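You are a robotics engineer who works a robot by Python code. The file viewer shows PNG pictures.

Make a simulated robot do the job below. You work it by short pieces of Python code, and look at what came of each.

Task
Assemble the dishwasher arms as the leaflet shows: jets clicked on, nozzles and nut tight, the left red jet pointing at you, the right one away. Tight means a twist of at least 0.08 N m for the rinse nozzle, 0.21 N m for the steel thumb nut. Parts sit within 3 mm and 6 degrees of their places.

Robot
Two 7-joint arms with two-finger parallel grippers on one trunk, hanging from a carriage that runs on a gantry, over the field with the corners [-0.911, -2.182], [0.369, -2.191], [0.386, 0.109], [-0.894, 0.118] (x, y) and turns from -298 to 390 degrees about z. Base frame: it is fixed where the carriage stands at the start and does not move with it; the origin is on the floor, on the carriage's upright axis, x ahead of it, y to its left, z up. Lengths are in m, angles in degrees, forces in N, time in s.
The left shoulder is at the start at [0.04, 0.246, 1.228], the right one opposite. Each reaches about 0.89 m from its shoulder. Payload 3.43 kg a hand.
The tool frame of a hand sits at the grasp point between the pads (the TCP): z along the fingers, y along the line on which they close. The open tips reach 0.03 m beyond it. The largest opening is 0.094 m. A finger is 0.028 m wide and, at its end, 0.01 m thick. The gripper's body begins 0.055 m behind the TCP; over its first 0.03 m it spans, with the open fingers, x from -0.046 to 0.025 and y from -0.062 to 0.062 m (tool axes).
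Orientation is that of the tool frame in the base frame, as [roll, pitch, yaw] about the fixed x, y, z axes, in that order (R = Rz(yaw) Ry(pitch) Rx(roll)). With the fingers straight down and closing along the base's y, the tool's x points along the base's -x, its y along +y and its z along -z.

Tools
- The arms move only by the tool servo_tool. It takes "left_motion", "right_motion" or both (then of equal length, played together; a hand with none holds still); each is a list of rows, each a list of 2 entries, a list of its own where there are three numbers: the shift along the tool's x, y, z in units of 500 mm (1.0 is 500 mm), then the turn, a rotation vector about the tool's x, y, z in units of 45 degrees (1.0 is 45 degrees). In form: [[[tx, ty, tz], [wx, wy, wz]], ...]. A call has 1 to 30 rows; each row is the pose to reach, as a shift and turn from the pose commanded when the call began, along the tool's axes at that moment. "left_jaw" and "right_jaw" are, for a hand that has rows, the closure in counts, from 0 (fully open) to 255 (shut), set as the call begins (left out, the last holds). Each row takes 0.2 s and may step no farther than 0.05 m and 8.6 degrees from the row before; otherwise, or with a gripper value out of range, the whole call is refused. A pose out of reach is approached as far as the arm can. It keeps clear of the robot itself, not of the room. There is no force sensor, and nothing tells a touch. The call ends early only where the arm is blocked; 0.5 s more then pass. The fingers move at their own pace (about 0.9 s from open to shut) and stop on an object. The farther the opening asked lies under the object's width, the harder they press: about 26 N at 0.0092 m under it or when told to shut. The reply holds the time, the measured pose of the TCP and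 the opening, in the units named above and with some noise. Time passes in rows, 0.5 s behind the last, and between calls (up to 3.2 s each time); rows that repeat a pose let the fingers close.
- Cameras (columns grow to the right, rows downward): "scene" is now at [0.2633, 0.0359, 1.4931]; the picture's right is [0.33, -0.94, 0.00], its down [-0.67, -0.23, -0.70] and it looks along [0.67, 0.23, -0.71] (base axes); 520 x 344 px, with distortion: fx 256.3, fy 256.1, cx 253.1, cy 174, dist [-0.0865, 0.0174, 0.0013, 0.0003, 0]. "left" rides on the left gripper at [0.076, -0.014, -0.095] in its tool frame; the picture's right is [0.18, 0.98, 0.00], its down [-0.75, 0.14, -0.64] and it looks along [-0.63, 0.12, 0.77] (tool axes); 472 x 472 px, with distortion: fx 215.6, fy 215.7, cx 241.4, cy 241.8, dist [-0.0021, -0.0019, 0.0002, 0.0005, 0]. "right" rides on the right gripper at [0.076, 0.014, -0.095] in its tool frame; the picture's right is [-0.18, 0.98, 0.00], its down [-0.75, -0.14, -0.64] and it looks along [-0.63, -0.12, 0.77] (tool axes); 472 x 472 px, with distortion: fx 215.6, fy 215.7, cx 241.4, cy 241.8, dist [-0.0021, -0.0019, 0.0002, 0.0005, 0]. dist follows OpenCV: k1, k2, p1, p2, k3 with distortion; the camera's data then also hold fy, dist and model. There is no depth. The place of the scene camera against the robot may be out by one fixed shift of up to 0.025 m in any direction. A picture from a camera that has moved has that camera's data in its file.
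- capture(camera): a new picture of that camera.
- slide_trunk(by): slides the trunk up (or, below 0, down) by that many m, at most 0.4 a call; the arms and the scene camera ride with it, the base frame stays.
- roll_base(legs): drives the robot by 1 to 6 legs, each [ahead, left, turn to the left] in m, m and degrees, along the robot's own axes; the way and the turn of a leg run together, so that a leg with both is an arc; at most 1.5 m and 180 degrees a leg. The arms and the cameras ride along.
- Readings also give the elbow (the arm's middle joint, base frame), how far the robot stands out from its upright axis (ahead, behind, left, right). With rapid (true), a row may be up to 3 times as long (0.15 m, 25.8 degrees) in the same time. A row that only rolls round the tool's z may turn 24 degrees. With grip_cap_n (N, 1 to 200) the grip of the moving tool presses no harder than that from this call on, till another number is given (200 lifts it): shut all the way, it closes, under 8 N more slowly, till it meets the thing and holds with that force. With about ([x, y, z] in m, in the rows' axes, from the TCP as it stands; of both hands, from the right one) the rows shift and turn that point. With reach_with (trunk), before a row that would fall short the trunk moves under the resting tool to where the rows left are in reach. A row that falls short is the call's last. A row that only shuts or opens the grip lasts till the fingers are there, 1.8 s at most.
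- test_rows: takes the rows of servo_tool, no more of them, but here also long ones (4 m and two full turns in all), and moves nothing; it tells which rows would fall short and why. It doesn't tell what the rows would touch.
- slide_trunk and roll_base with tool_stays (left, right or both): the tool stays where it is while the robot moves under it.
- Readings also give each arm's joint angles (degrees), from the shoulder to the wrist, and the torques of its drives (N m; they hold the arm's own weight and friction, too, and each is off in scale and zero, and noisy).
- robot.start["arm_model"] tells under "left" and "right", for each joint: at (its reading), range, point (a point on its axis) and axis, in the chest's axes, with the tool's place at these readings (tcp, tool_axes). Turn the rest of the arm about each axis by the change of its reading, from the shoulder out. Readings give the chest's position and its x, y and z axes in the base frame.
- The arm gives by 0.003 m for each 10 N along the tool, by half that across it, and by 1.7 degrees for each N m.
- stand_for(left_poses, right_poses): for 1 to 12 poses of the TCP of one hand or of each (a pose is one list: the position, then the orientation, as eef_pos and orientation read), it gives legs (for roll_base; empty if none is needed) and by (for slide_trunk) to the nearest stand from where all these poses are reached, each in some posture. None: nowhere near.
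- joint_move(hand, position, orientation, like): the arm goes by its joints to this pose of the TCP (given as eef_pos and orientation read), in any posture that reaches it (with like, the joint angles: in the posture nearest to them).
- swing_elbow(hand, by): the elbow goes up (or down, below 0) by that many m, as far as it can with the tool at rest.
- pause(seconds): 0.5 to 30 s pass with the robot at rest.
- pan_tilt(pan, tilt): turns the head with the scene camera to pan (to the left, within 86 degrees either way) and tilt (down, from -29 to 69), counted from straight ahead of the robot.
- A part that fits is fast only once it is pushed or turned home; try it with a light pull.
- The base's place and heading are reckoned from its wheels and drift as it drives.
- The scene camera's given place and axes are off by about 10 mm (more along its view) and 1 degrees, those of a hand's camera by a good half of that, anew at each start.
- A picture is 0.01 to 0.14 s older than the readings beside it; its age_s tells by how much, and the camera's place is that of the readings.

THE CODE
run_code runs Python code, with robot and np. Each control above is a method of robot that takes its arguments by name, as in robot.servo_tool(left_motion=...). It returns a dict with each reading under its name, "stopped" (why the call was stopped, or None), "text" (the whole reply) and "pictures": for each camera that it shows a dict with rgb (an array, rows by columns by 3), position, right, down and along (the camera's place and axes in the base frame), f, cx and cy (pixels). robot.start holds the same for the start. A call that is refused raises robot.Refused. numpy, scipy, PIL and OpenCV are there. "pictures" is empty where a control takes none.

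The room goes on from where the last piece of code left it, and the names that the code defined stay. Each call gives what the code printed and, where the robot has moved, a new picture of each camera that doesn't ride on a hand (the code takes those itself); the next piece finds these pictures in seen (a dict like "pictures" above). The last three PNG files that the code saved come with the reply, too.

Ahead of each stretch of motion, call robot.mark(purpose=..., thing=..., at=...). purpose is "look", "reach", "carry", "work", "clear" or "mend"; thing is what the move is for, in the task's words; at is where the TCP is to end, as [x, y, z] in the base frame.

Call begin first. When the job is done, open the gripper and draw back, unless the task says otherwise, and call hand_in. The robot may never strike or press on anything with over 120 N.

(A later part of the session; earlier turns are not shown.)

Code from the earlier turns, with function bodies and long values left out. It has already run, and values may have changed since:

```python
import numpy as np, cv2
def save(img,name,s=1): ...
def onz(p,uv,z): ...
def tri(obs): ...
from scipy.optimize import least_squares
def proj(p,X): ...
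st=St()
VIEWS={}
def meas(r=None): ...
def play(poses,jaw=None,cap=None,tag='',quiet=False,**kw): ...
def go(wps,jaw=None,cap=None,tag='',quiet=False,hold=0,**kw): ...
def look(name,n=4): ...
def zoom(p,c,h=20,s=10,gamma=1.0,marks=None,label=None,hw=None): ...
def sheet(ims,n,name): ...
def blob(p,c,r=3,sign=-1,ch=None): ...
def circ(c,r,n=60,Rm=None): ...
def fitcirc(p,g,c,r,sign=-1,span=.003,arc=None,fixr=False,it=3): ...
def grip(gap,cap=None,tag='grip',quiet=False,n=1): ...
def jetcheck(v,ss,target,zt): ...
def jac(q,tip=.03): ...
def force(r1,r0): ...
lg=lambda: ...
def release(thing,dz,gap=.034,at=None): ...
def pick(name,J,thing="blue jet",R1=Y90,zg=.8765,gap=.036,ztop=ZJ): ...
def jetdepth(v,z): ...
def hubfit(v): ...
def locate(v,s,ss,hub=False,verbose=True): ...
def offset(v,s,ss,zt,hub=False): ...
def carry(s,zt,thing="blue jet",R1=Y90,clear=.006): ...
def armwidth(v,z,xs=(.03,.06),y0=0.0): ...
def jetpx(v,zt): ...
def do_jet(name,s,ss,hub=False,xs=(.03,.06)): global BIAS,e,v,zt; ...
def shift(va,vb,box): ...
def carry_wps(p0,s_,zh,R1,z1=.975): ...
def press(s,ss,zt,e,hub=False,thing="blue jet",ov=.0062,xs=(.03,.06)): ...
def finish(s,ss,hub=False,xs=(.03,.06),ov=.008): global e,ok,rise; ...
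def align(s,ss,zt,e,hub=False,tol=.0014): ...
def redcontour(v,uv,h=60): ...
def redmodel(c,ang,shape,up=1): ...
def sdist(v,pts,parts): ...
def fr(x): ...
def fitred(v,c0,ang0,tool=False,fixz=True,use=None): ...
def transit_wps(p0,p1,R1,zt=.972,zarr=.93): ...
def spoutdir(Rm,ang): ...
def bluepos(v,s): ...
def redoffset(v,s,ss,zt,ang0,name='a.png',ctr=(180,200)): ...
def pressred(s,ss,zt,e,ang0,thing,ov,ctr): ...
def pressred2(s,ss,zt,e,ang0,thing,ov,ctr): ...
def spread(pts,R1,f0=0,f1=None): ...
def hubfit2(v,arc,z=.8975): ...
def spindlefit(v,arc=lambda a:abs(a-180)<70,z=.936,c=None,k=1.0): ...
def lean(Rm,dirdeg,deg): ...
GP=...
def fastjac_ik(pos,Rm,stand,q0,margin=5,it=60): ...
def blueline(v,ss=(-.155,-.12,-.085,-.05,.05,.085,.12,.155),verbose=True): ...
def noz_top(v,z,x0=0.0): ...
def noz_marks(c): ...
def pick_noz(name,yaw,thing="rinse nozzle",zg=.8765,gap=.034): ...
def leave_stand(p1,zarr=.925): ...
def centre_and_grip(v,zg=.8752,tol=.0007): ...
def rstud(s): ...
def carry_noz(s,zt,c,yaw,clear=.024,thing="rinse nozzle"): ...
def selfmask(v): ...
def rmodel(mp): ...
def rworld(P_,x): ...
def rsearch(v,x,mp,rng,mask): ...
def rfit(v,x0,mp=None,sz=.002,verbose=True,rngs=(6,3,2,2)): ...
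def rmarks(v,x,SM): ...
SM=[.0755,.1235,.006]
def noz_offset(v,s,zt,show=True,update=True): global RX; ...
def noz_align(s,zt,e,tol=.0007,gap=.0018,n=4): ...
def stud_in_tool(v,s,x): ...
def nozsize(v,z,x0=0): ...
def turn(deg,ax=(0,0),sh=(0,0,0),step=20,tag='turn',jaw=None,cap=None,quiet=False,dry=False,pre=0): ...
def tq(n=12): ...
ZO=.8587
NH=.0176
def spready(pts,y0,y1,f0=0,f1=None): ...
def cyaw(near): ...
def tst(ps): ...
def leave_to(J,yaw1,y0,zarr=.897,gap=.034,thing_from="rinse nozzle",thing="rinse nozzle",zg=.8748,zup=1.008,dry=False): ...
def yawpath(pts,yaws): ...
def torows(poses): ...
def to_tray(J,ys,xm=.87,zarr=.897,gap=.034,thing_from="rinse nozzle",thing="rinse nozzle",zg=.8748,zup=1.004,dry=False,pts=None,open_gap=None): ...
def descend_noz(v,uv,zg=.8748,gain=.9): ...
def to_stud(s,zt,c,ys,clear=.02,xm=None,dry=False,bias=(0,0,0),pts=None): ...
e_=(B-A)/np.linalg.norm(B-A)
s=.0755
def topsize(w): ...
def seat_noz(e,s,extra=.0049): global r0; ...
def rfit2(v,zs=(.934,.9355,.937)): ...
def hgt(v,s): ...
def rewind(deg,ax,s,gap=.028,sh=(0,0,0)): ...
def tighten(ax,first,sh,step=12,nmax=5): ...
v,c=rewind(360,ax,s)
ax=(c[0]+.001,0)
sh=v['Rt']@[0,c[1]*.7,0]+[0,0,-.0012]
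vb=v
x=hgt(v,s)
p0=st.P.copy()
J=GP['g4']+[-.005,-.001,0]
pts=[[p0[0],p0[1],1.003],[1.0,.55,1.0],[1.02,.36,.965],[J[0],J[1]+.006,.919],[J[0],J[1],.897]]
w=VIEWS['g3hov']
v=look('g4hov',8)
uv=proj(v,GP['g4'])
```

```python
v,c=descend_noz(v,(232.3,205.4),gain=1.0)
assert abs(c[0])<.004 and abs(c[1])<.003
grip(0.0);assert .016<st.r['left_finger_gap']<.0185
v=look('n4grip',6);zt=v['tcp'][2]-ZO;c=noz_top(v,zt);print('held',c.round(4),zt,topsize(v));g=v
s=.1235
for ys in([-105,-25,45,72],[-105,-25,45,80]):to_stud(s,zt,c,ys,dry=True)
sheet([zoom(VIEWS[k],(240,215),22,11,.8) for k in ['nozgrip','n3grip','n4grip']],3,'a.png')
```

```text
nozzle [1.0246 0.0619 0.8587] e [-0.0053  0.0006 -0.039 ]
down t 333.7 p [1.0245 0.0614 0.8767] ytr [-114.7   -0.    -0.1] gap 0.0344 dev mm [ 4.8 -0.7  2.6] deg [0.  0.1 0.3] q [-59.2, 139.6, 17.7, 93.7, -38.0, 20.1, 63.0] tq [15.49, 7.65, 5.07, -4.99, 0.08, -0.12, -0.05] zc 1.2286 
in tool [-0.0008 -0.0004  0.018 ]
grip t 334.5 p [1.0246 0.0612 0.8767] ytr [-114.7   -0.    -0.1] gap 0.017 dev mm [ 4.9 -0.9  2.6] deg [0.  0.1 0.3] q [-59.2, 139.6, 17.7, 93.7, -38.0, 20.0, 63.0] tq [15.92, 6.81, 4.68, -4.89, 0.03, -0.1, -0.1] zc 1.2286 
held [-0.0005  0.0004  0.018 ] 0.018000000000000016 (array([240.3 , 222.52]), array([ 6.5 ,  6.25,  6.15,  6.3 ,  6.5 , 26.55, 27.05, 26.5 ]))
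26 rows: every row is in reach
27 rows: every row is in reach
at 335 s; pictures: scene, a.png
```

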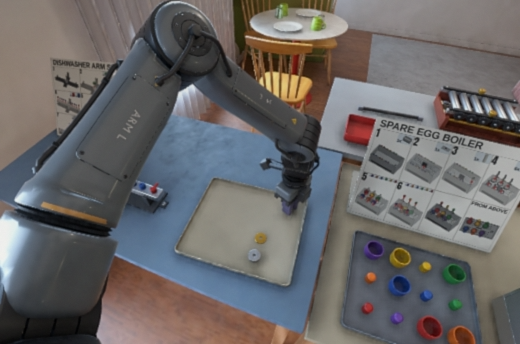

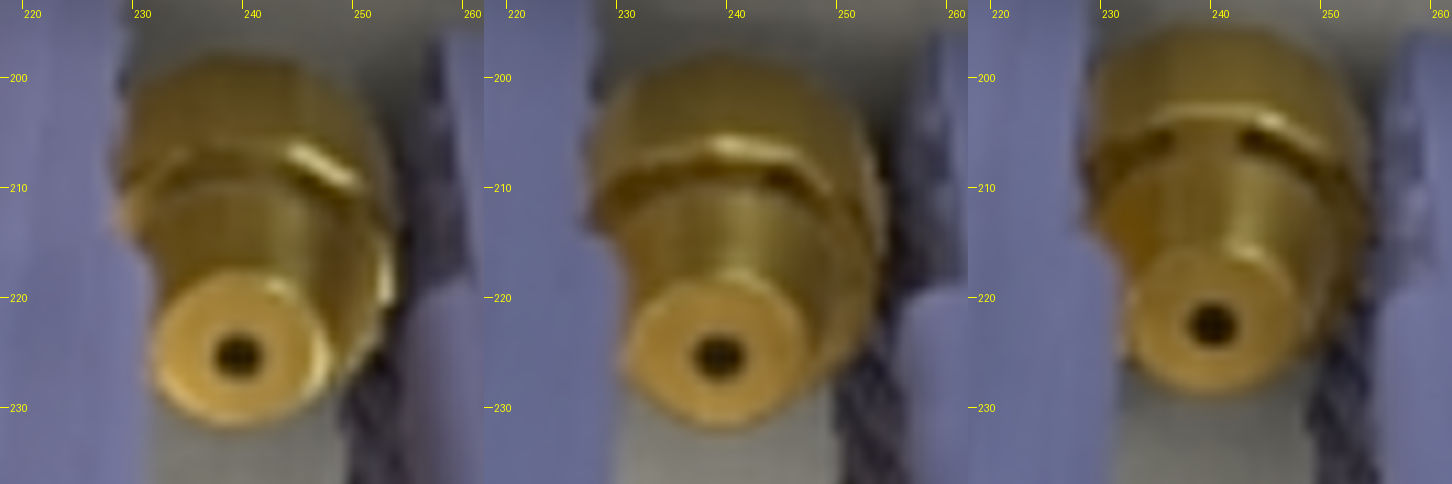

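```python
zt=.0183;c=noz_top(g,zt);print(c)
v=to_stud(s,zt,c,[-105,-25,45,76],bias=(-.002,.002,0))
def noz_offset(v,s,zt):
    x=rfit2(v);tg=rworld(np.array([[s,0,SM[2]]]),x)[0];c=noz_top(v,zt);nb=v['tcp']+v['Rt']@[c[0],c[1],zt+NH];e=tg-nb
    print('  stud',tg.round(4),'in hand',c.round(4),'err',(e*1e3).round(2))
    return e,zoom(v,(240,200),80,4,.8,rmarks(v,x,SM),hw=170),x
e,im,x=noz_offset(v,s,zt);print(st.r["left joints allow a turn about the tool's z of"])
sheet([im],1,'a.png');sheet([zoom(v,(240,200),20,16,.9,rmarks(v,x,SM),hw=30)],1,'b.png')
```

```text
[-0.00069191  0.00039732  0.0183    ]
26 rows: every row is in reach
hover t 340.2 p [1.0381 0.6356 0.9975] ytr [76.2  0.1 -0. ] gap 0.017 dev mm [-0.1 -0.3  1.1] deg [ 0.1 -0.   0.2] q [1.9, 105.5, -45.9, 42.1, -70.2, 42.5, 159.2] tq [1.43, 28.26, 3.21, -6.7, 0.05, -0.14, -0.12] zc 1.2258 
  rinse arm [ 0.9123  0.6363  0.935  -0.9929] score 71 res 0.15
  stud [1.0358 0.6341 0.941 ] in hand [-0.0008  0.0003  0.0183] err [ -2.18  -2.37 -20.58]
[360.0, -20.0]
at 340 s; pictures: scene, a.png, b.png
```

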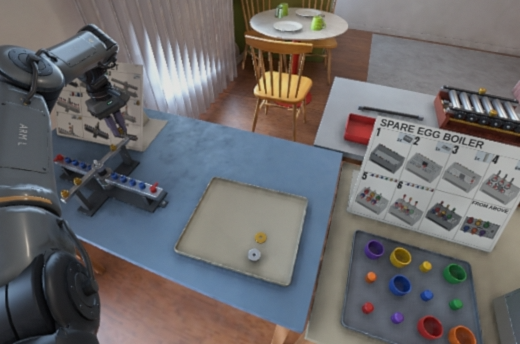

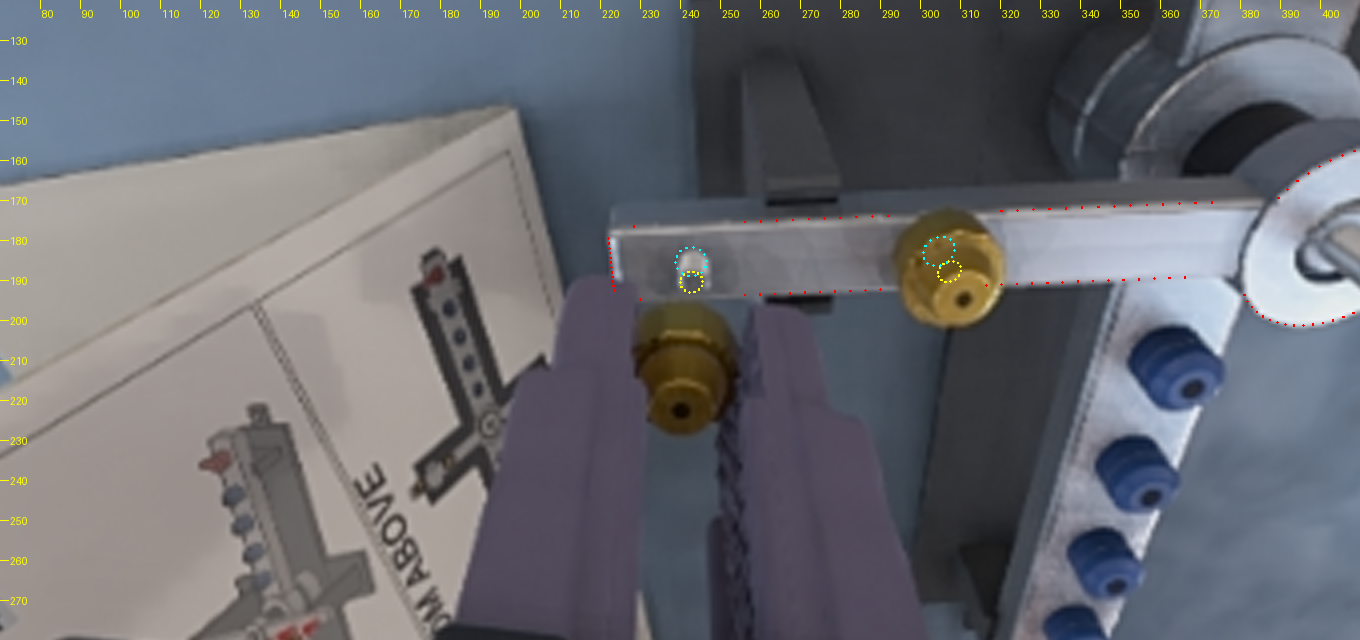

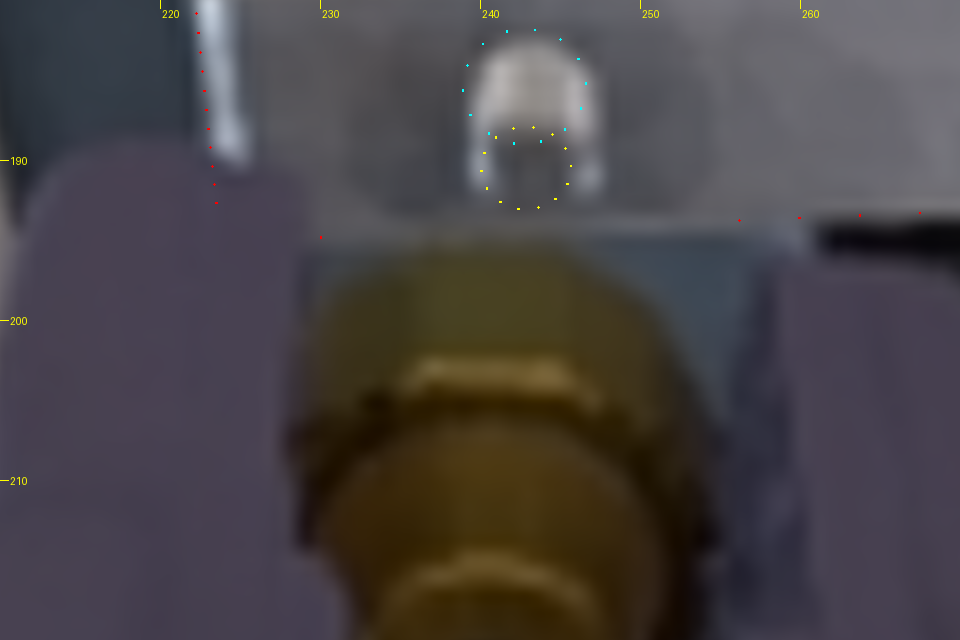

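```python
vh=v;e[0]-=.0003
go([(st.P+[e[0],e[1],e[2]+.003],st.R)],tag='lower',v=.01,acc=.008,vend=.003)
v=look('n4low',8);e,im,x=noz_offset(v,s,zt)
for w,xx in((vh,rfit2(vh)),(v,x)):
    X=rworld(np.array([[.0755,0,.0166]]),xx)[0];u=blob(w,proj(w,X),3.5,-1,0);u=blob(w,u,3,-1,0);print(u,((onz(w,u,X[2])-X)*1e3).round(2))
sheet([im],1,'a.png')
```

```text
lower t 341.1 p [1.0363 0.6326 0.9805] ytr [76.1  0.1 -0. ] gap 0.017 dev mm [ 0.6 -1.   1.7] deg [ 0.1 -0.   0.1] q [7.9, 103.7, -48.7, 43.2, -70.5, 38.3, 159.2] tq [1.11, 27.95, 3.62, -6.43, 0.02, -0.12, -0.09] zc 1.2258 
  rinse arm [ 0.9129  0.6362  0.937  -1.0531] score 48 res 0.25
  stud [1.0364 0.6339 0.943 ] in hand [-0.0008  0.0004  0.0183] err [ 0.26  0.44 -1.57]
  rinse arm [ 0.9123  0.6363  0.935  -0.9929] score 71 res 0.15
[310.82648981 194.88720742] [0.08 0.13 0.  ]
[313.84133724 213.10175423] [0.04 0.22 0.  ]
at 341 s; pictures: scene, a.png
```

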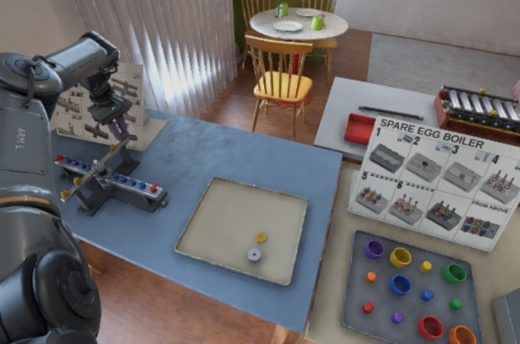

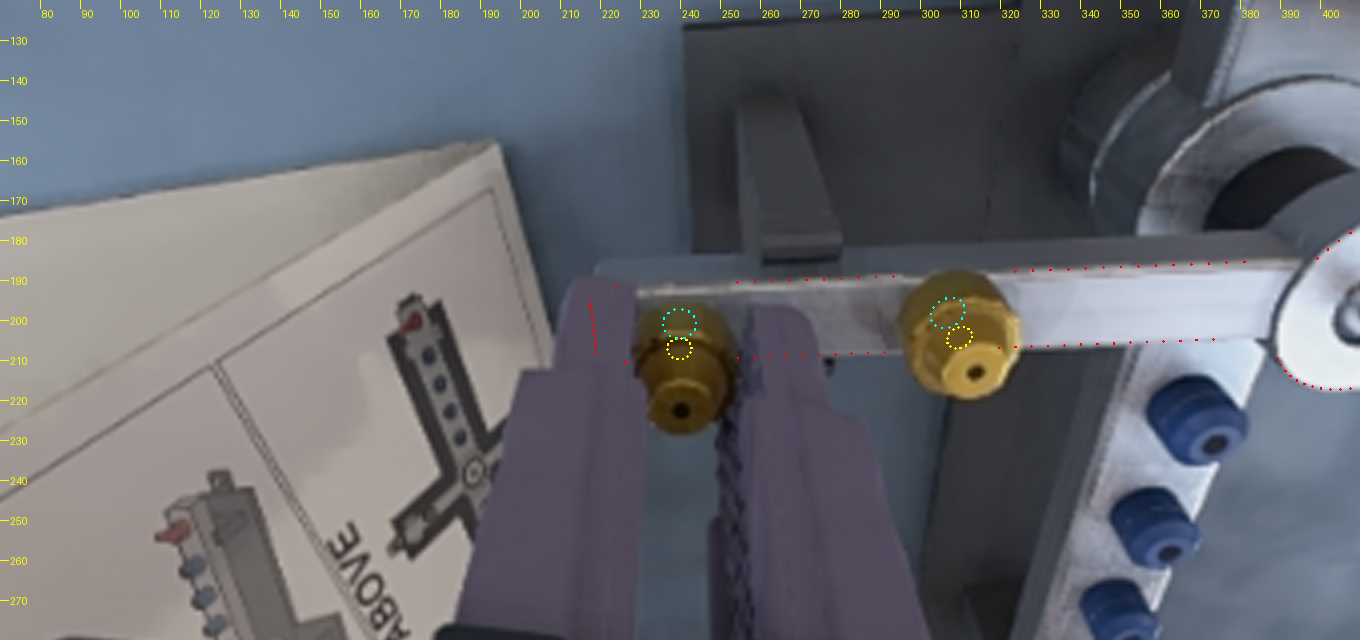

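```python
r0=lg();p=st.P.copy();d=np.array([0,.0003,0])
go([(p+d+[0,0,-.0042],st.R)],tag='seat',v=.003,acc=.004,vend=.002,rnd=0)
F=force(lg(),r0);print('force',F)
v=look('n4seat',8);x=hgt(v,s);print(topsize(v))
sheet([zoom(v,(240,200),80,4,.8,rmarks(v,x,SM),hw=170)],1,'a.png')
```

```text
seat t 341.6 p [1.0373 0.6334 0.9778] ytr [76.2  0.1  0.1] gap 0.017 dev mm [ 1.6 -0.5  3.2] deg [0.1 0.1 0.2] q [8.2, 103.5, -48.8, 43.2, -70.5, 38.1, 159.3] tq [0.8, 25.02, 2.94, -5.89, 0.39, -0.47, -0.12] zc 1.2259 
force [ 1.3  1.7 -5.7]
  rinse arm [ 0.9134  0.6374  0.9361 -1.0407] score 49 res 0.23
  stud in tool [-0.0015  0.0008  0.0357] orifice [-0.0002  0.0002  0.0175] height over stud top mm 16.26
(array([240.2 , 222.61]), array([ 6.45,  6.15,  6.  ,  6.1 ,  6.35, 26.25, 29.4 , 26.2 ]))
at 342 s; pictures: scene, a.png
```

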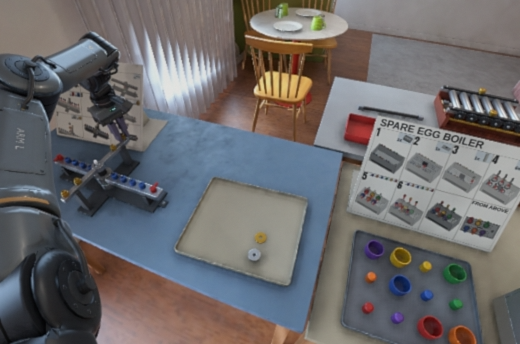

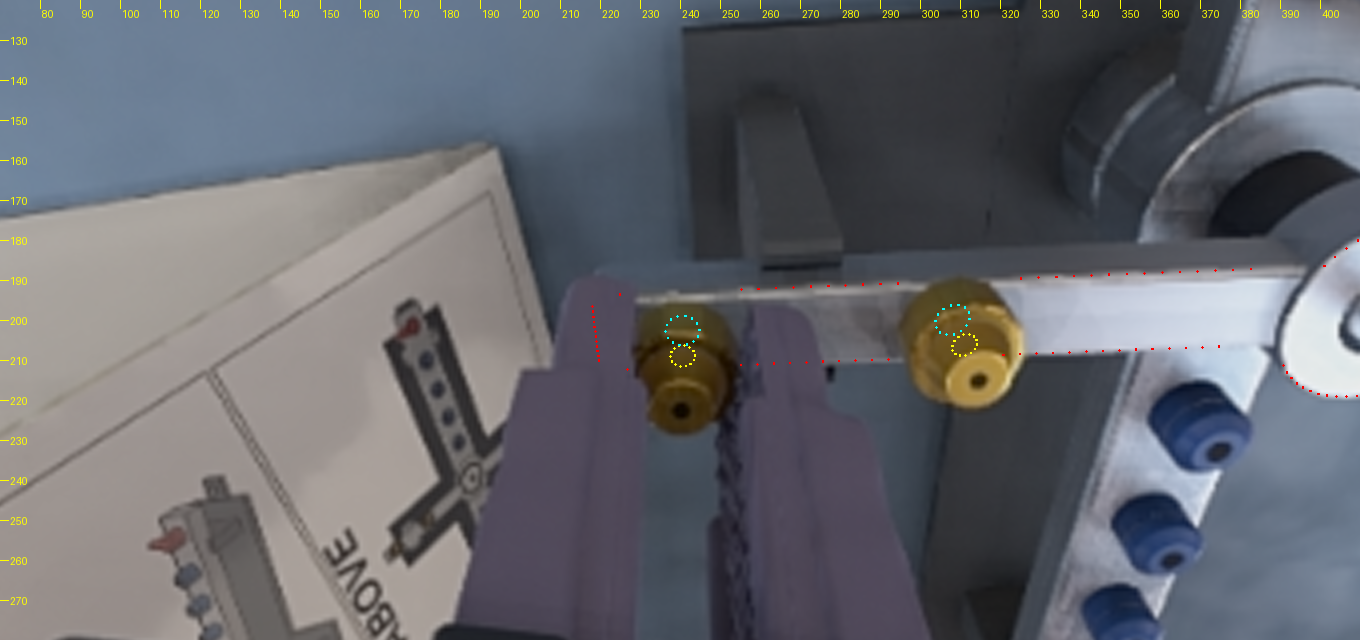

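```python
p=st.P.copy();d=np.array([-.0008,.0015,0])
play([(p+d*k+[0,0,.0004],st.R) for k in(.4,.7,1)],tag='slide')
F=force(lg(),r0);print('force',F)
v=look('n4seat2',8);x=hgt(v,s);print(topsize(v))
sheet([zoom(v,(240,200),80,4,.8,rmarks(v,x,SM),hw=170)],1,'a.png')
```

```text
slide t 342.4 p [1.0362 0.6351 0.9753] ytr [76.1  0.1  0.1] gap 0.017 dev mm [ 1.3 -0.3  0.3] deg [0.1 0.1 0.1] q [7.9, 103.2, -49.0, 42.7, -70.2, 38.4, 159.0] tq [1.17, 28.04, 3.22, -6.77, 0.13, -0.05, -0.14] zc 1.2257 
force [0.3 0.  0.1]
  rinse arm [ 0.9128  0.6376  0.9357 -1.105 ] score 49 res 0.2
  stud in tool [-0.0001 -0.0001  0.0336] orifice [-0.0002  0.0002  0.0175] height over stud top mm 16.29
(array([240.19, 222.59]), array([ 6.45,  6.2 ,  6.1 ,  6.15,  6.35, 26.6 , 27.1 , 26.35]))
at 342 s; pictures: scene, a.png
```

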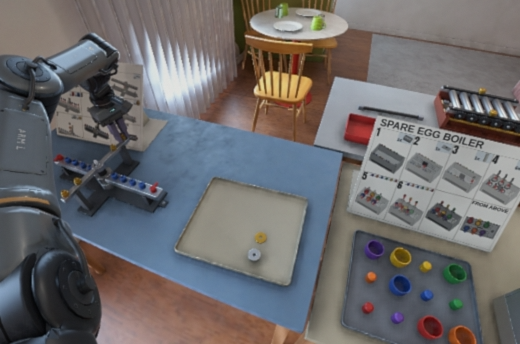

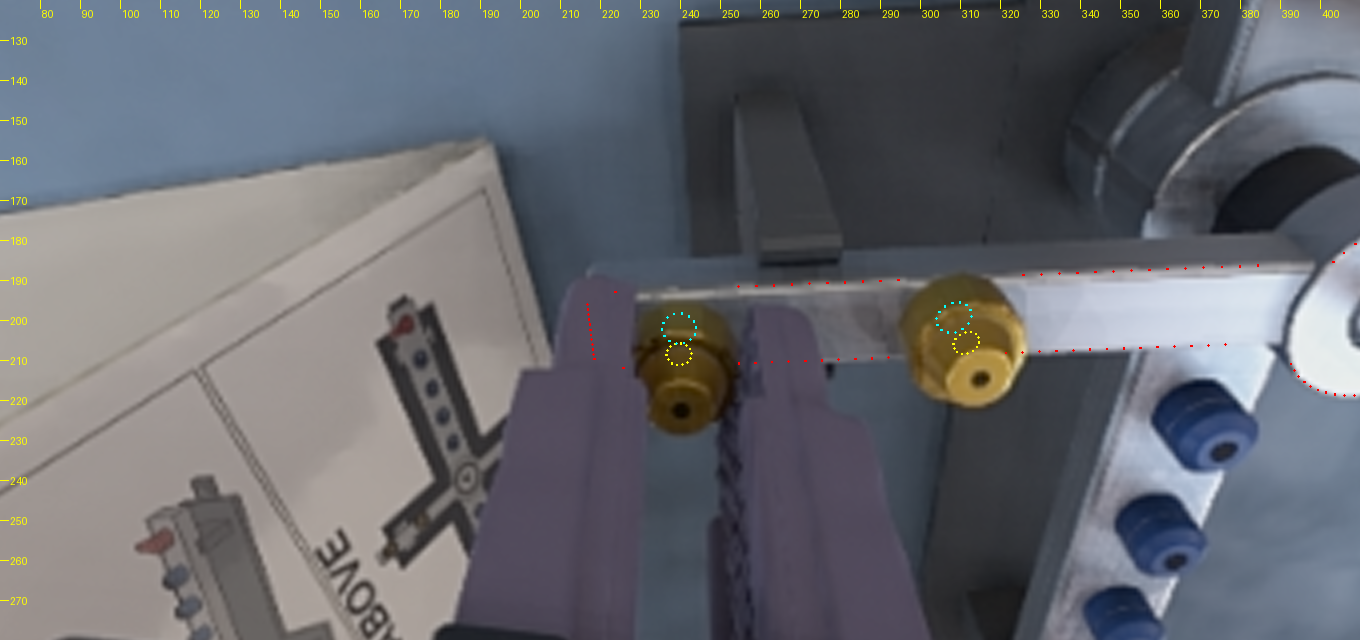

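```python
r0=lg();p=st.P.copy()
go([(p+[0,0,-.004],st.R)],tag='seat',v=.003,acc=.004,vend=.002,rnd=0)
print('force',force(lg(),r0))
v=look('n4seat3',8);x=hgt(v,s)
ax=(.0006,0)
print(st.r["left joints allow a turn about the tool's z of"],turn(370,ax,dry=True,step=21),turn(360,ax,dry=True,step=21))
```

```text
seat t 343.1 p [1.0368 0.635  0.9729] ytr [76.1  0.2  0. ] gap 0.017 dev mm [ 1.9 -0.4  1.9] deg [ 0.2 -0.   0.1] q [8.1, 102.9, -49.1, 42.6, -70.0, 38.1, 159.1] tq [0.54, 28.58, 3.19, -6.42, -0.38, 0.1, -0.12] zc 1.2258 
force [-1.9 -1.   1.4]
  rinse arm [ 0.913   0.637   0.9358 -0.909 ] score 46 res 0.21
  stud in tool [0.0001 0.0003 0.0311] orifice [-0.0002  0.0003  0.0175] height over stud top mm 14.09
[360.0, -20.0] every row is in reach every row is in reach
at 343 s; pictures: scene
```

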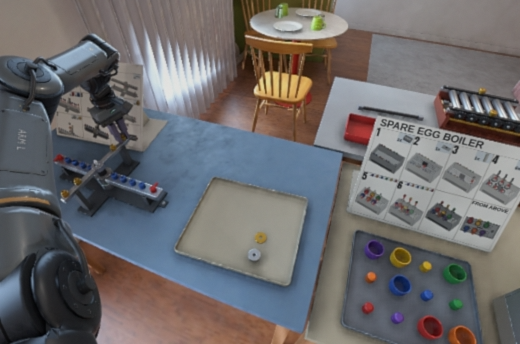

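```python
b=onz(v,np.array([192.,157]),.8385);print('foot',b)
save(v['rgb'],'a.png',2)
for uv in[(130,191),(70,223)]:
    d=onz(v,np.array(uv,float),.9)-v['position'];t=((b-v['position'])@e_)/(d@e_);P_=v['position']+t*d;print(uv,P_.round(4),np.degrees(np.arctan2(P_[0]-b[0],P_[2]-b[2])).round(1))
for ln in(20,25,30):
    nb_=np.array([e_[1],-e_[0],0]);print(ln,proj(v,np.array([b+h*np.array([0,0,1])+h*np.tan(np.radians(ln))*nb_ for h in(.05,.1,.15)])).round().tolist())
```

```text
foot [1.08619509 0.63212899 0.8385    ]
(130, 191) [1.1283 0.6361 0.9005] 34.2
(70, 223) [1.1571 0.6389 0.9398] 35.0
20 [[162.0, 180.0], [117.0, 215.0], [43.0, 273.0]]
25 [[156.0, 181.0], [103.0, 217.0], [17.0, 276.0]]
30 [[150.0, 182.0], [88.0, 219.0], [-10.0, 279.0]]
at 343 s; pictures: a.png
```

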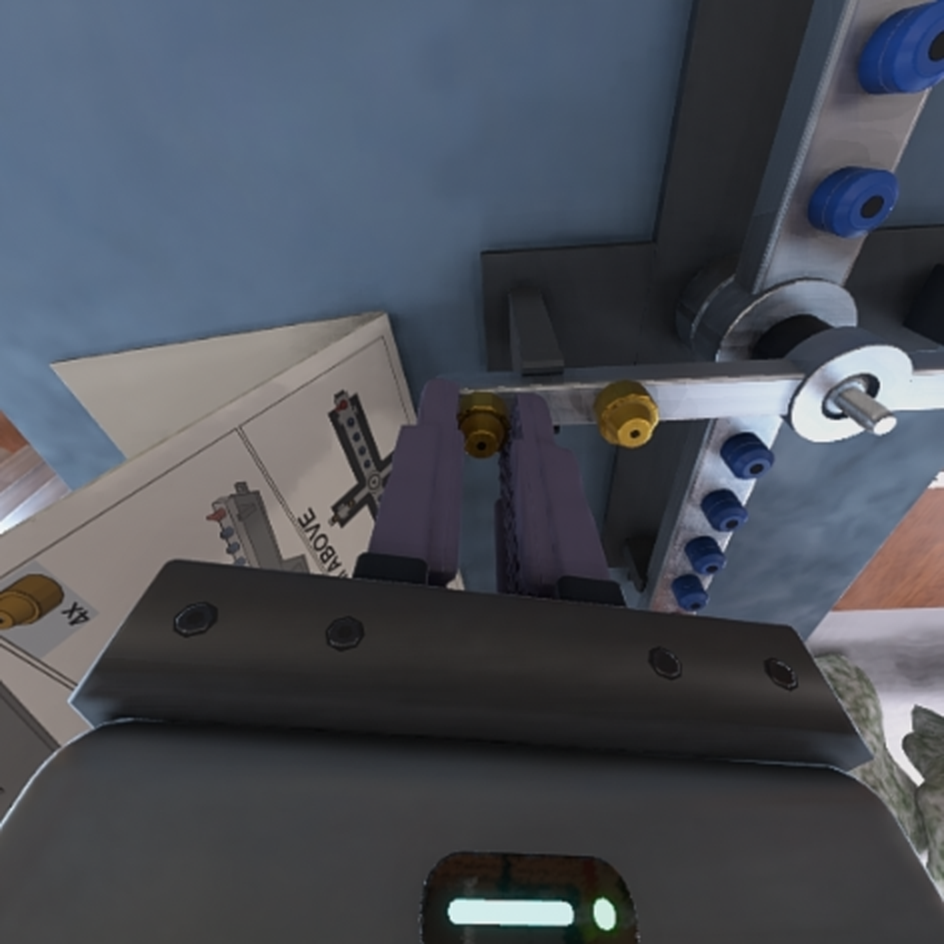

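```python
ax=(.0008,0)
robot.mark(purpose="work",thing="rinse nozzle",at=list(map(float,meas()[0])))
turn(370,ax,(.0003,0,-.0015),step=21,tag='stroke 1')
v=look('n4s1',8);x=hgt(v,s);print(st.r["left joints allow a turn about the tool's z of"],topsize(v))
sheet([zoom(v,(260,200),80,4,.8,rmarks(v,x,SM),hw=170)],1,'a.png')
```

```text
stroke 1 t 347.3 p [1.038  0.6339 0.971 ] ytr [66.2 -0.   0. ] gap 0.017 dev mm [ 2.6 -1.4  1.5] deg [0.  0.  0.2] q [-51.1, 114.5, -79.5, 47.0, 62.9, 42.1, -105.2] tq [1.32, 16.3, -3.74, -6.68, -0.1, 0.08, -0.11] zc 1.2274 
  rinse arm [ 0.9143  0.6359  0.9357 -1.1507] score 38 res 0.25
  stud in tool [ 0.0005 -0.      0.0293] orifice [-0.0002  0.0003  0.0175] height over stud top mm 12.96
[80.0, -360.0] (array([240.2 , 222.63]), array([ 6.5 ,  6.15,  6.1 ,  6.2 ,  6.35, 26.4 , 27.8 , 27.45]))
at 347 s; pictures: scene, a.png
```

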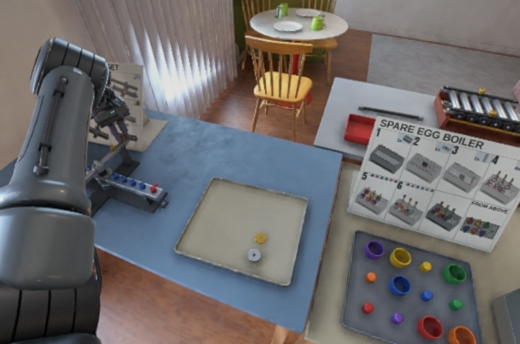

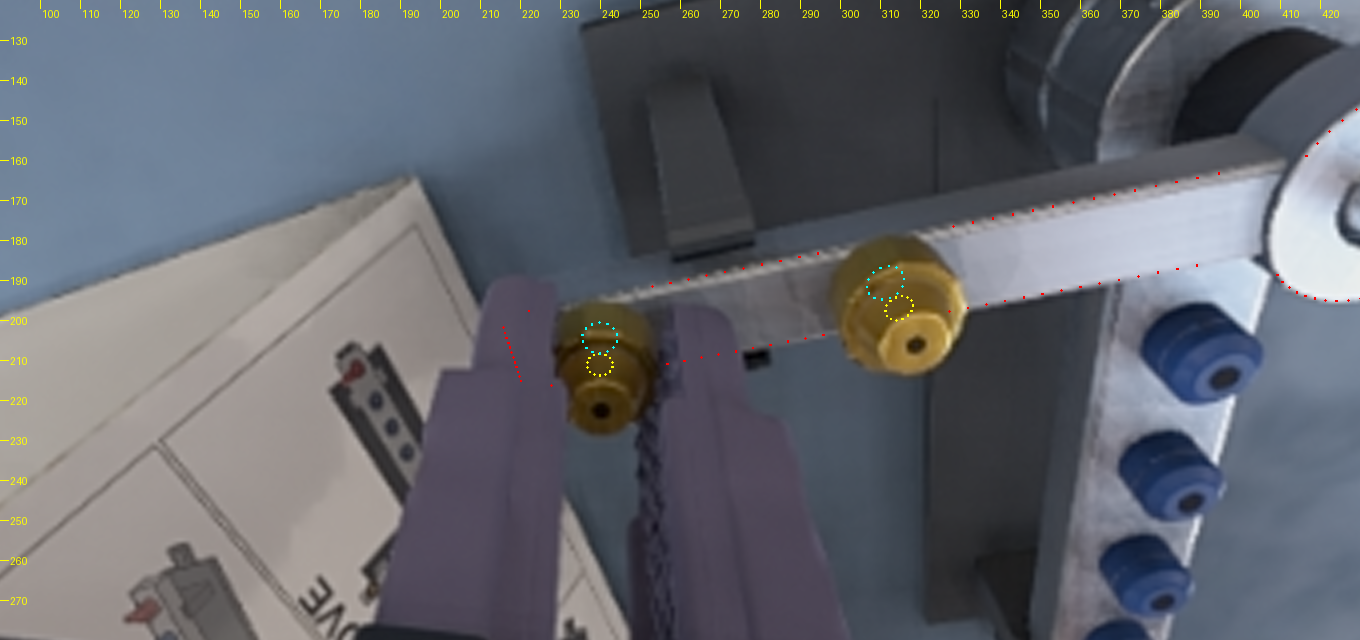

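```python
v,c=rewind(360,ax,s)
assert abs(c[1])<.0025 and abs(c[0])<.003
ax=(c[0]+.0008,0);sh=v['Rt']@[0,c[1]*.7,0]+[0,0,-.001]
turn(360,ax,sh,pre=1,jaw=255,step=21,tag='stroke 2')
v=look('n4s2',6);x=hgt(v,s)
sheet([zoom(v,(290,200),80,4,.8,rmarks(v,x,SM),hw=170)],1,'a.png')
```

```text
wind back t 351.5 p [1.0368 0.6344 0.9709] ytr [66.5 -0.   0. ] gap 0.0278 dev mm [ 1.4 -0.9  1.4] deg [0.  0.  0.5] q [10.0, 101.3, -47.8, 40.6, -72.6, 35.4, 147.0] tq [0.69, 28.17, 3.9, -5.83, 0.16, 0.03, -0.12] zc 1.2292 
  rinse arm [ 0.914   0.6364  0.9364 -0.7317] score 38 res 0.25
  stud [-0.0007 -0.0005  0.0285] orifice [-0.0013 -0.0004  0.0165]
stroke 2 t 356.2 p [1.037  0.6339 0.9693] ytr [66.   0.2 -0. ] gap 0.017 dev mm [ 1.3 -1.3  0.8] deg [ 0.2 -0.1 -0. ] q [-51.4, 114.8, -79.0, 47.9, 62.0, 41.8, -106.3] tq [2.01, 17.72, -3.9, -6.93, 0.13, 0.24, -0.12] zc 1.2287 
  rinse arm [ 0.9135  0.6383  0.9353 -1.6487] score 39 res 0.22
  stud in tool [-0.0007  0.0004  0.028 ] orifice [-0.0018  0.0003  0.0175] height over stud top mm 12.16
at 356 s; pictures: scene, a.png
```

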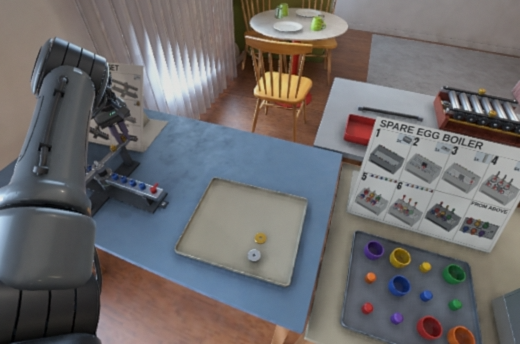

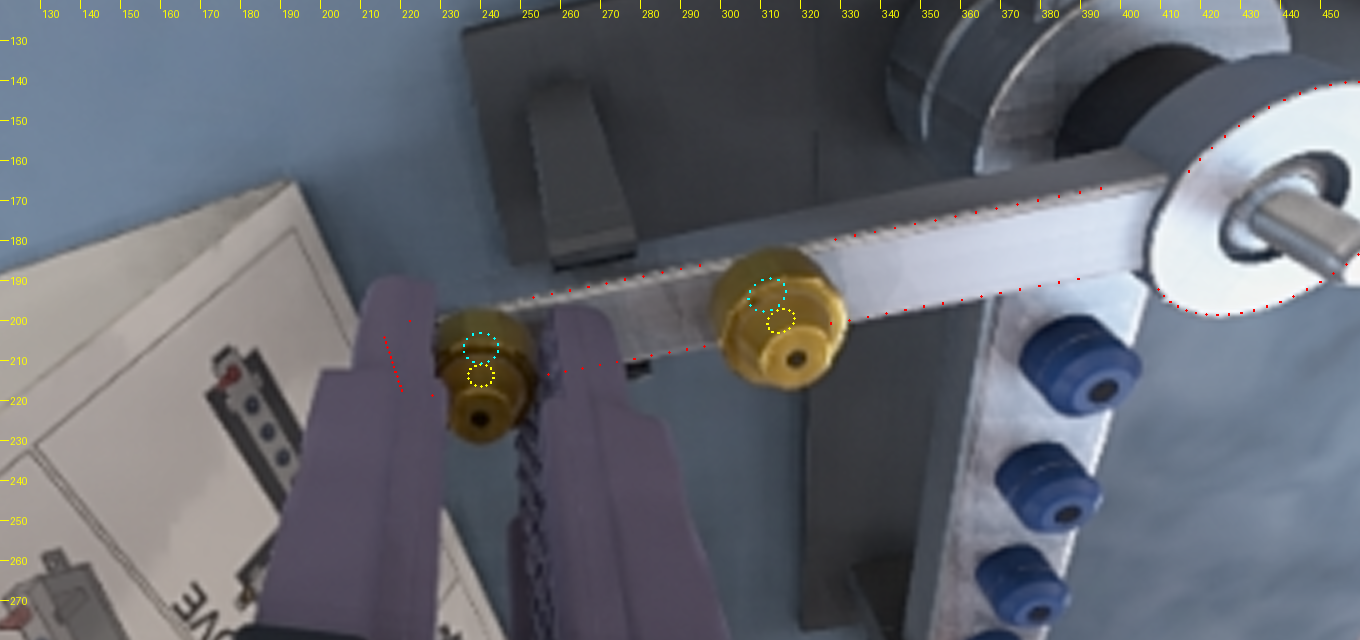

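```python
v,c=rewind(360,ax,s)
assert abs(c[1])<.0025 and abs(c[0])<.0035
ax=(c[0]+.0008,0);sh=v['Rt']@[0,c[1]*.7,0]+[0,0,-.0006]
tighten(ax,346,sh,step=12,nmax=4)
v=look('n4s3',6);x=hgt(v,s)
sheet([zoom(v,(290,200),80,4,.8,rmarks(v,x,SM),hw=170)],1,'a.png')
```

```text
wind back t 360.5 p [1.0369 0.6343 0.9692] ytr [66.8  0.2  0.2] gap 0.0278 dev mm [ 1.2 -0.9  0.7] deg [0.3 0.1 0.8] q [9.3, 101.5, -47.6, 40.9, -72.2, 35.7, 147.7] tq [0.97, 28.09, 3.61, -5.91, 0.1, -0.13, -0.07] zc 1.2274 
  rinse arm [ 0.9141  0.6348  0.9365 -0.3124] score 38 res 0.24
  stud [-0.     -0.0008  0.0267] orifice [-0.0009 -0.      0.0165]
last stroke t 365.2 p [1.0371 0.6336 0.9688] ytr [80.4  0.1 -0. ] gap 0.0168 dev mm [ 1.2 -1.5  0.9] deg [ 0.1 -0.   0.4] q [-48.2, 115.4, -78.5, 50.1, 57.7, 43.8, -95.7] tq [2.08, 19.06, -3.47, -7.29, 0.17, 0.12, -0.29] zc 1.2272 
turned 346 q7 torque -0.29 gap 0.0168
  rinse arm [ 0.9134  0.6369  0.9364 -1.4555] score 43 res 0.22
  stud in tool [-0.0001  0.0002  0.0264] orifice [-0.0017  0.0004  0.0175] height over stud top mm 11.24
at 365 s; pictures: scene, a.png
```

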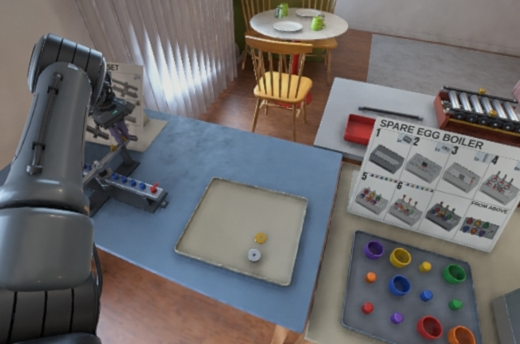

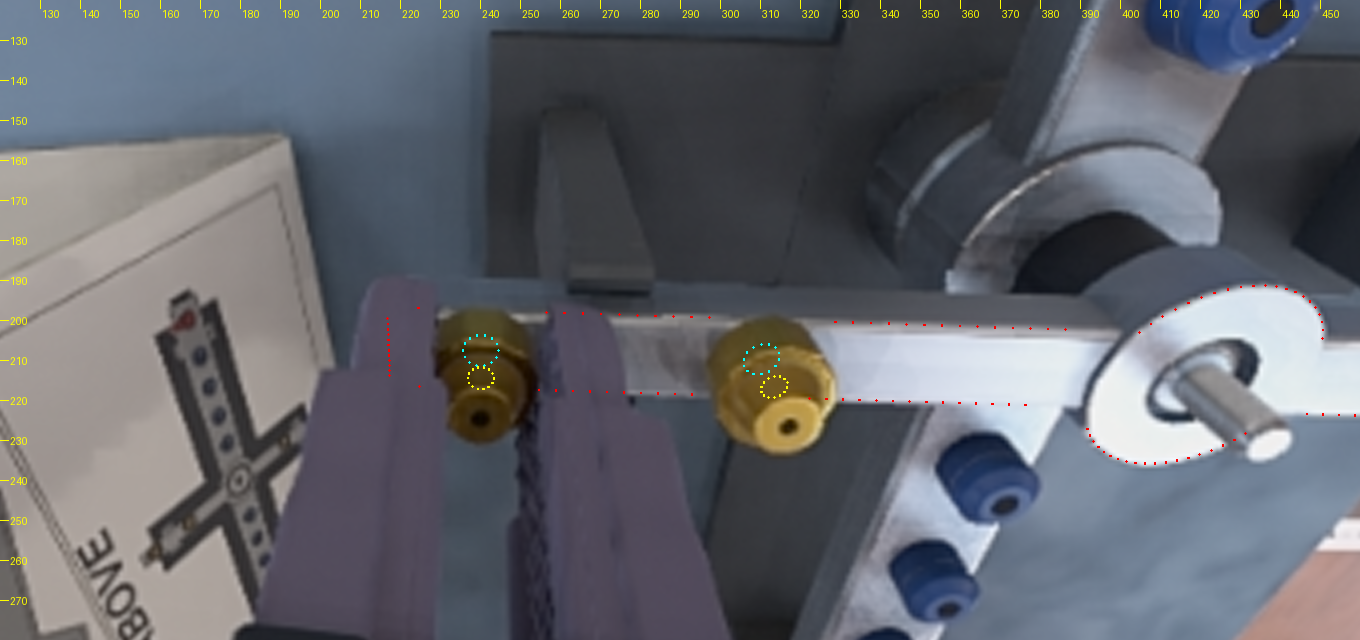

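```python
turn(11,ax,tag='snug')
W0=np.array([.9075,.1078,.8457]);N0=np.array([.8502,.1046,.8564])
ims=[]
for k in['nozgrip','g1hov','n2grip','g4hov']:
    w=VIEWS[k];print(k,proj(w,W0).round(1),proj(w,N0).round(1))
for k in['nozgrip','g1hov','g4hov']:
    w=VIEWS[k]
    for X in(W0,N0):ims.append(zoom(w,proj(w,X),45,5,.8,[(proj(w,X),'red')],label=k))
sheet([ims[i] for i in(0,2,4,1,3,5)],3,'a.png')
```

```text
snug t 365.9 p [1.0374 0.6336 0.9688] ytr [69.6 -0.   0. ] gap 0.017 dev mm [ 1.5 -1.5  0.9] deg [-0.  -0.   0.6] q [-50.4, 114.7, -78.7, 48.1, 61.0, 42.7, -103.6] tq [2.32, 17.92, -3.98, -6.73, 0.53, 0.61, -0.34] zc 1.2272 
nozgrip [ 92.4 237. ] [ 13.4 164.4]
g1hov [294.6  94.6] [201.4 142.5]
n2grip [308.5  83.5] [195.5 142.1]
g4hov [ 52.8 176.5] [-20.  206.4]
at 366 s; pictures: scene, a.png
```

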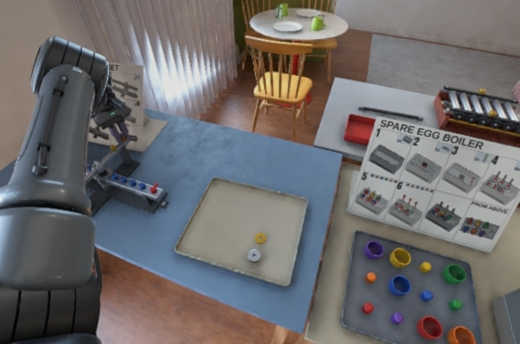

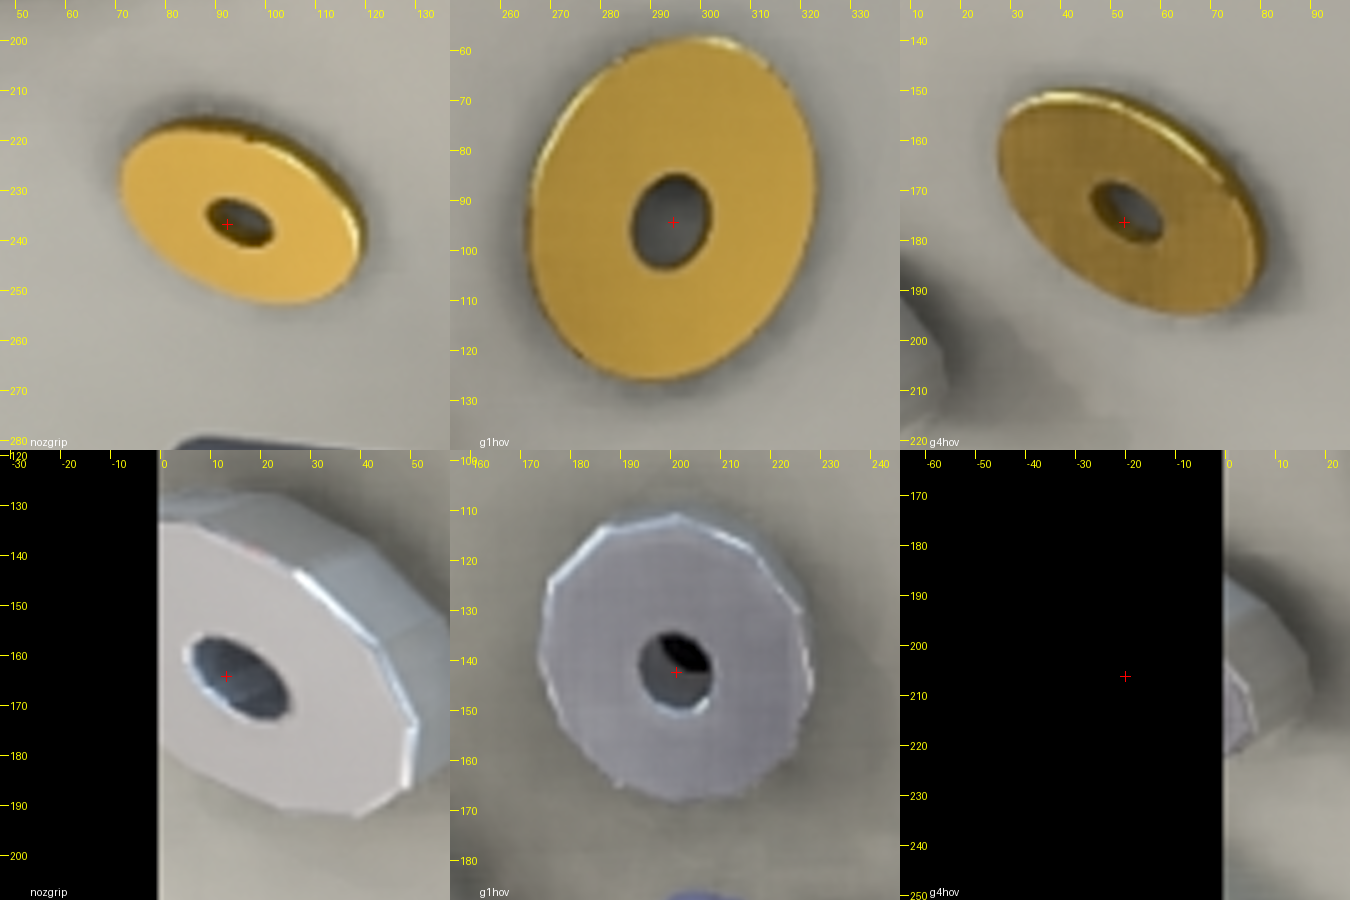

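```python
obs=[('nozgrip',(94.9,236.6)),('g1hov',(294.3,94.4)),('g4hov',(53.3,174.4))]
w=VIEWS['n2grip']
sheet([zoom(VIEWS['nozgrip'],(96,234),24,14,.8,hw=30),zoom(VIEWS['g4hov'],(54,172),24,14,.8,hw=30)],2,'a.png')
sheet([zoom(w,(308,84),45,7,.8),zoom(w,(195,140),45,7,.8)],2,'b.png')
```

```text
at 366 s; pictures: a.png, b.png
```

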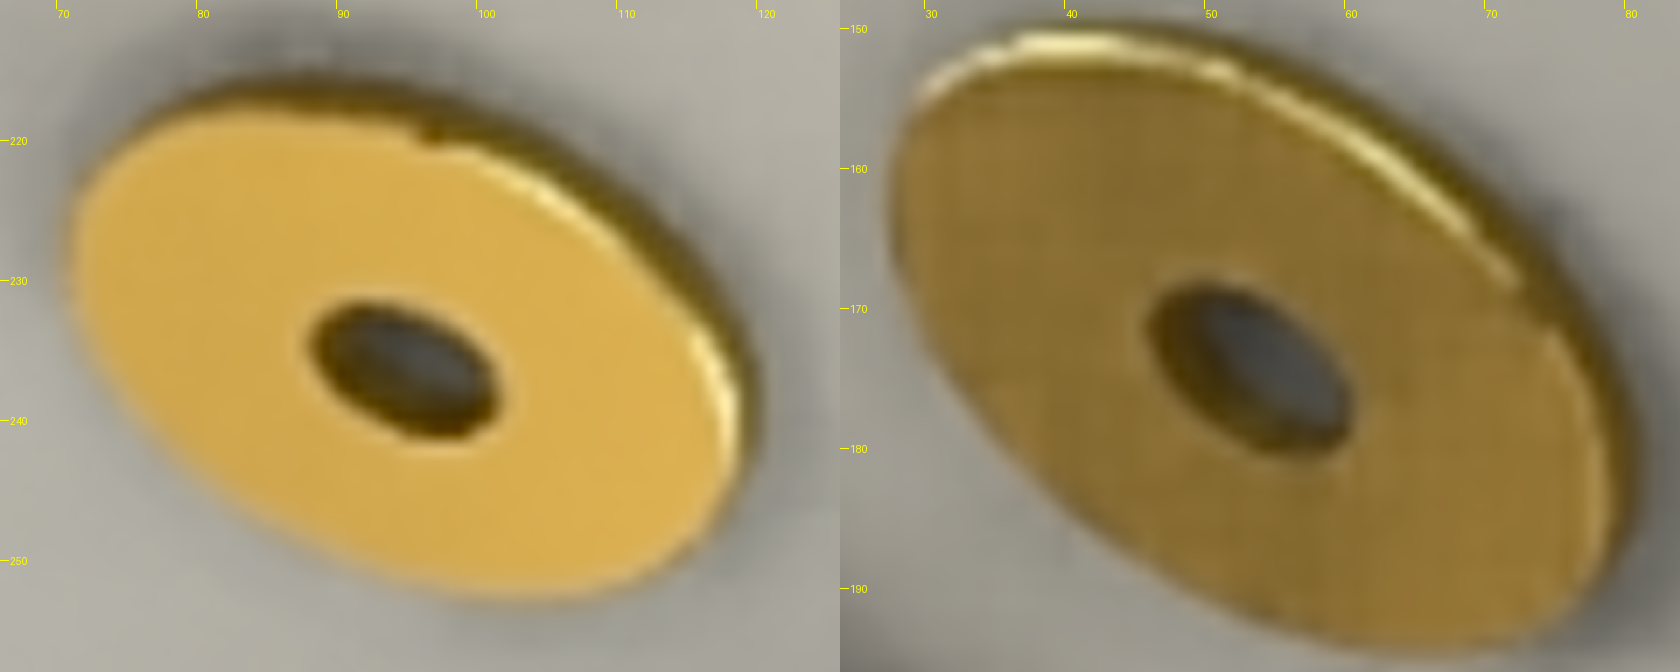

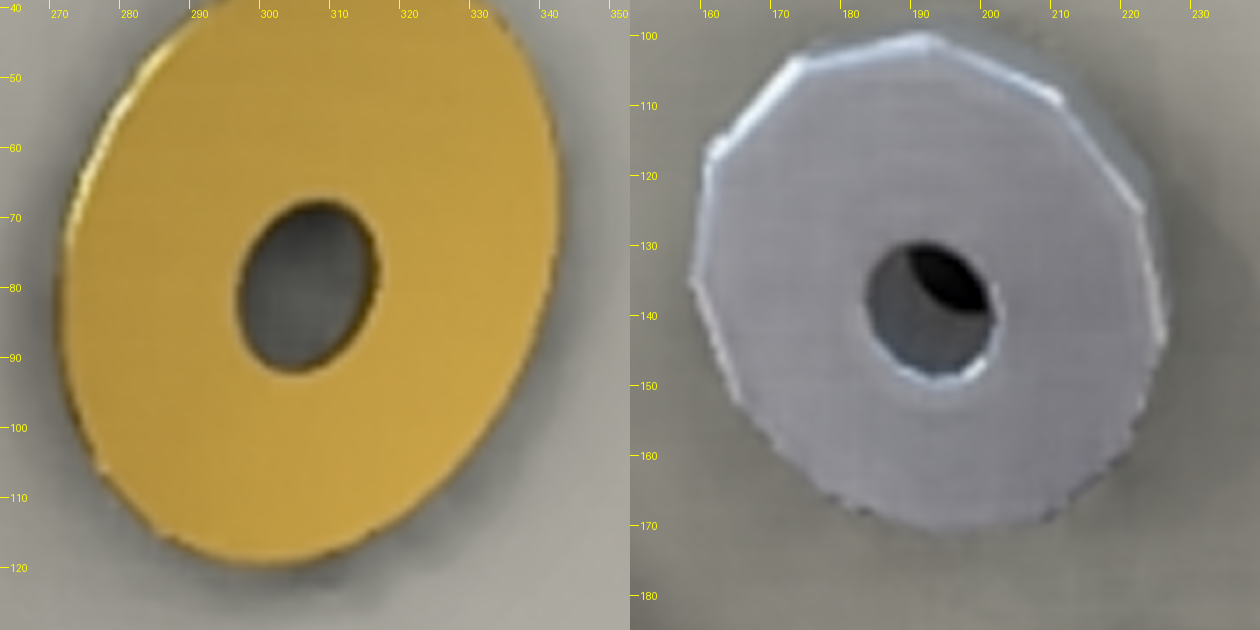

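```python
obs=[(VIEWS['nozgrip'],np.array([94.9,236.5])),(VIEWS['g1hov'],np.array([294.3,94.4])),(VIEWS['g4hov'],np.array([53.3,174.4])),(VIEWS['n2grip'],np.array([306.9,80.0]))]
print(tri(obs))
ims=[]
for k,uv in(('nozgrip',(94.9,236.5)),('g4hov',(53.3,174.4)),('n2grip',(306.9,80.))):
    w=VIEWS[k];z=.8445;c0=onz(w,np.array(uv),z);gy=w['f32'][...,0]-w['f32'][...,2]
    az=np.degrees(np.arctan2(*(c0-w['position'])[[1,0]]))
    c1,r1,e1=fitcirc(w,gy,c0,.0165,-1,.003,arc=(lambda a:np.cos(np.radians(a-az))>-.1) if k!='n2grip' else None)
    c2,r2,e2=fitcirc(w,w['f32'][...,0],c0,.0045,1,.002)
    print(k,c1.round(4),round(r1,5),round(e1,2),c2.round(4),round(r2,5))
    if k!='n2grip':
        ims.append(zoom(w,proj(w,c2),24,14,.8,[(proj(w,circ(c2,r1,90)),'red'),(proj(w,circ(c2-[0,0,.003],r1,90)),'cyan'),(proj(w,circ(c2,r2,30)),'red'),(proj(w,circ(c2-[0,0,.003],r2,30)),'cyan')],hw=30))
sheet(ims,2,'a.png')
w=VIEWS['n2grip'];cs=np.array([[192.3,100.3],[210.7,108.7],[222.7,124.7],[225.7,143.3],[173.7,104.2],[161.5,116.5],[159.3,135],[165.3,152.5]])
Pn=np.array([onz(w,u,.8564) for u in cs]);s_=least_squares(lambda x:np.hypot(*(Pn[:,:2]-x[:2]).T)-x[2],[.85,.104,.017]);print(s_.x,np.degrees(np.arctan2(Pn[:,1]-s_.x[1],Pn[:,0]-s_.x[0])).round(1)%30)
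print(tri([(VIEWS['nozgrip'],np.array([15.3,164.8])),(VIEWS['g1hov'],np.array([201.2,142.4])),(w,np.array([193.,139.8]))]))
```

```text
(array([0.90765683, 0.10859962, 0.84445757]), [0.0004, 0.0009, 0.0002, 0.0007])
nozgrip [0.9081 0.1089 0.8445] 0.0158 0.07 [0.9082 0.1087 0.8445] 0.00451
g4hov [0.9082 0.1087 0.8445] 0.01578 0.09 [0.9078 0.1086 0.8445] 0.0045
n2grip [0.9071 0.1092 0.8445] 0.016 0.07 [0.9072 0.1091 0.8445] 0.00458
[0.84964145 0.10620143 0.01584467] [3.2 2.8 3.4 3.5 4.3 3.5 3.5 3.2]
(array([0.85014192, 0.10552095, 0.85683303]), [0.0004, 0.0007, 0.0007])
at 366 s; pictures: a.png
```

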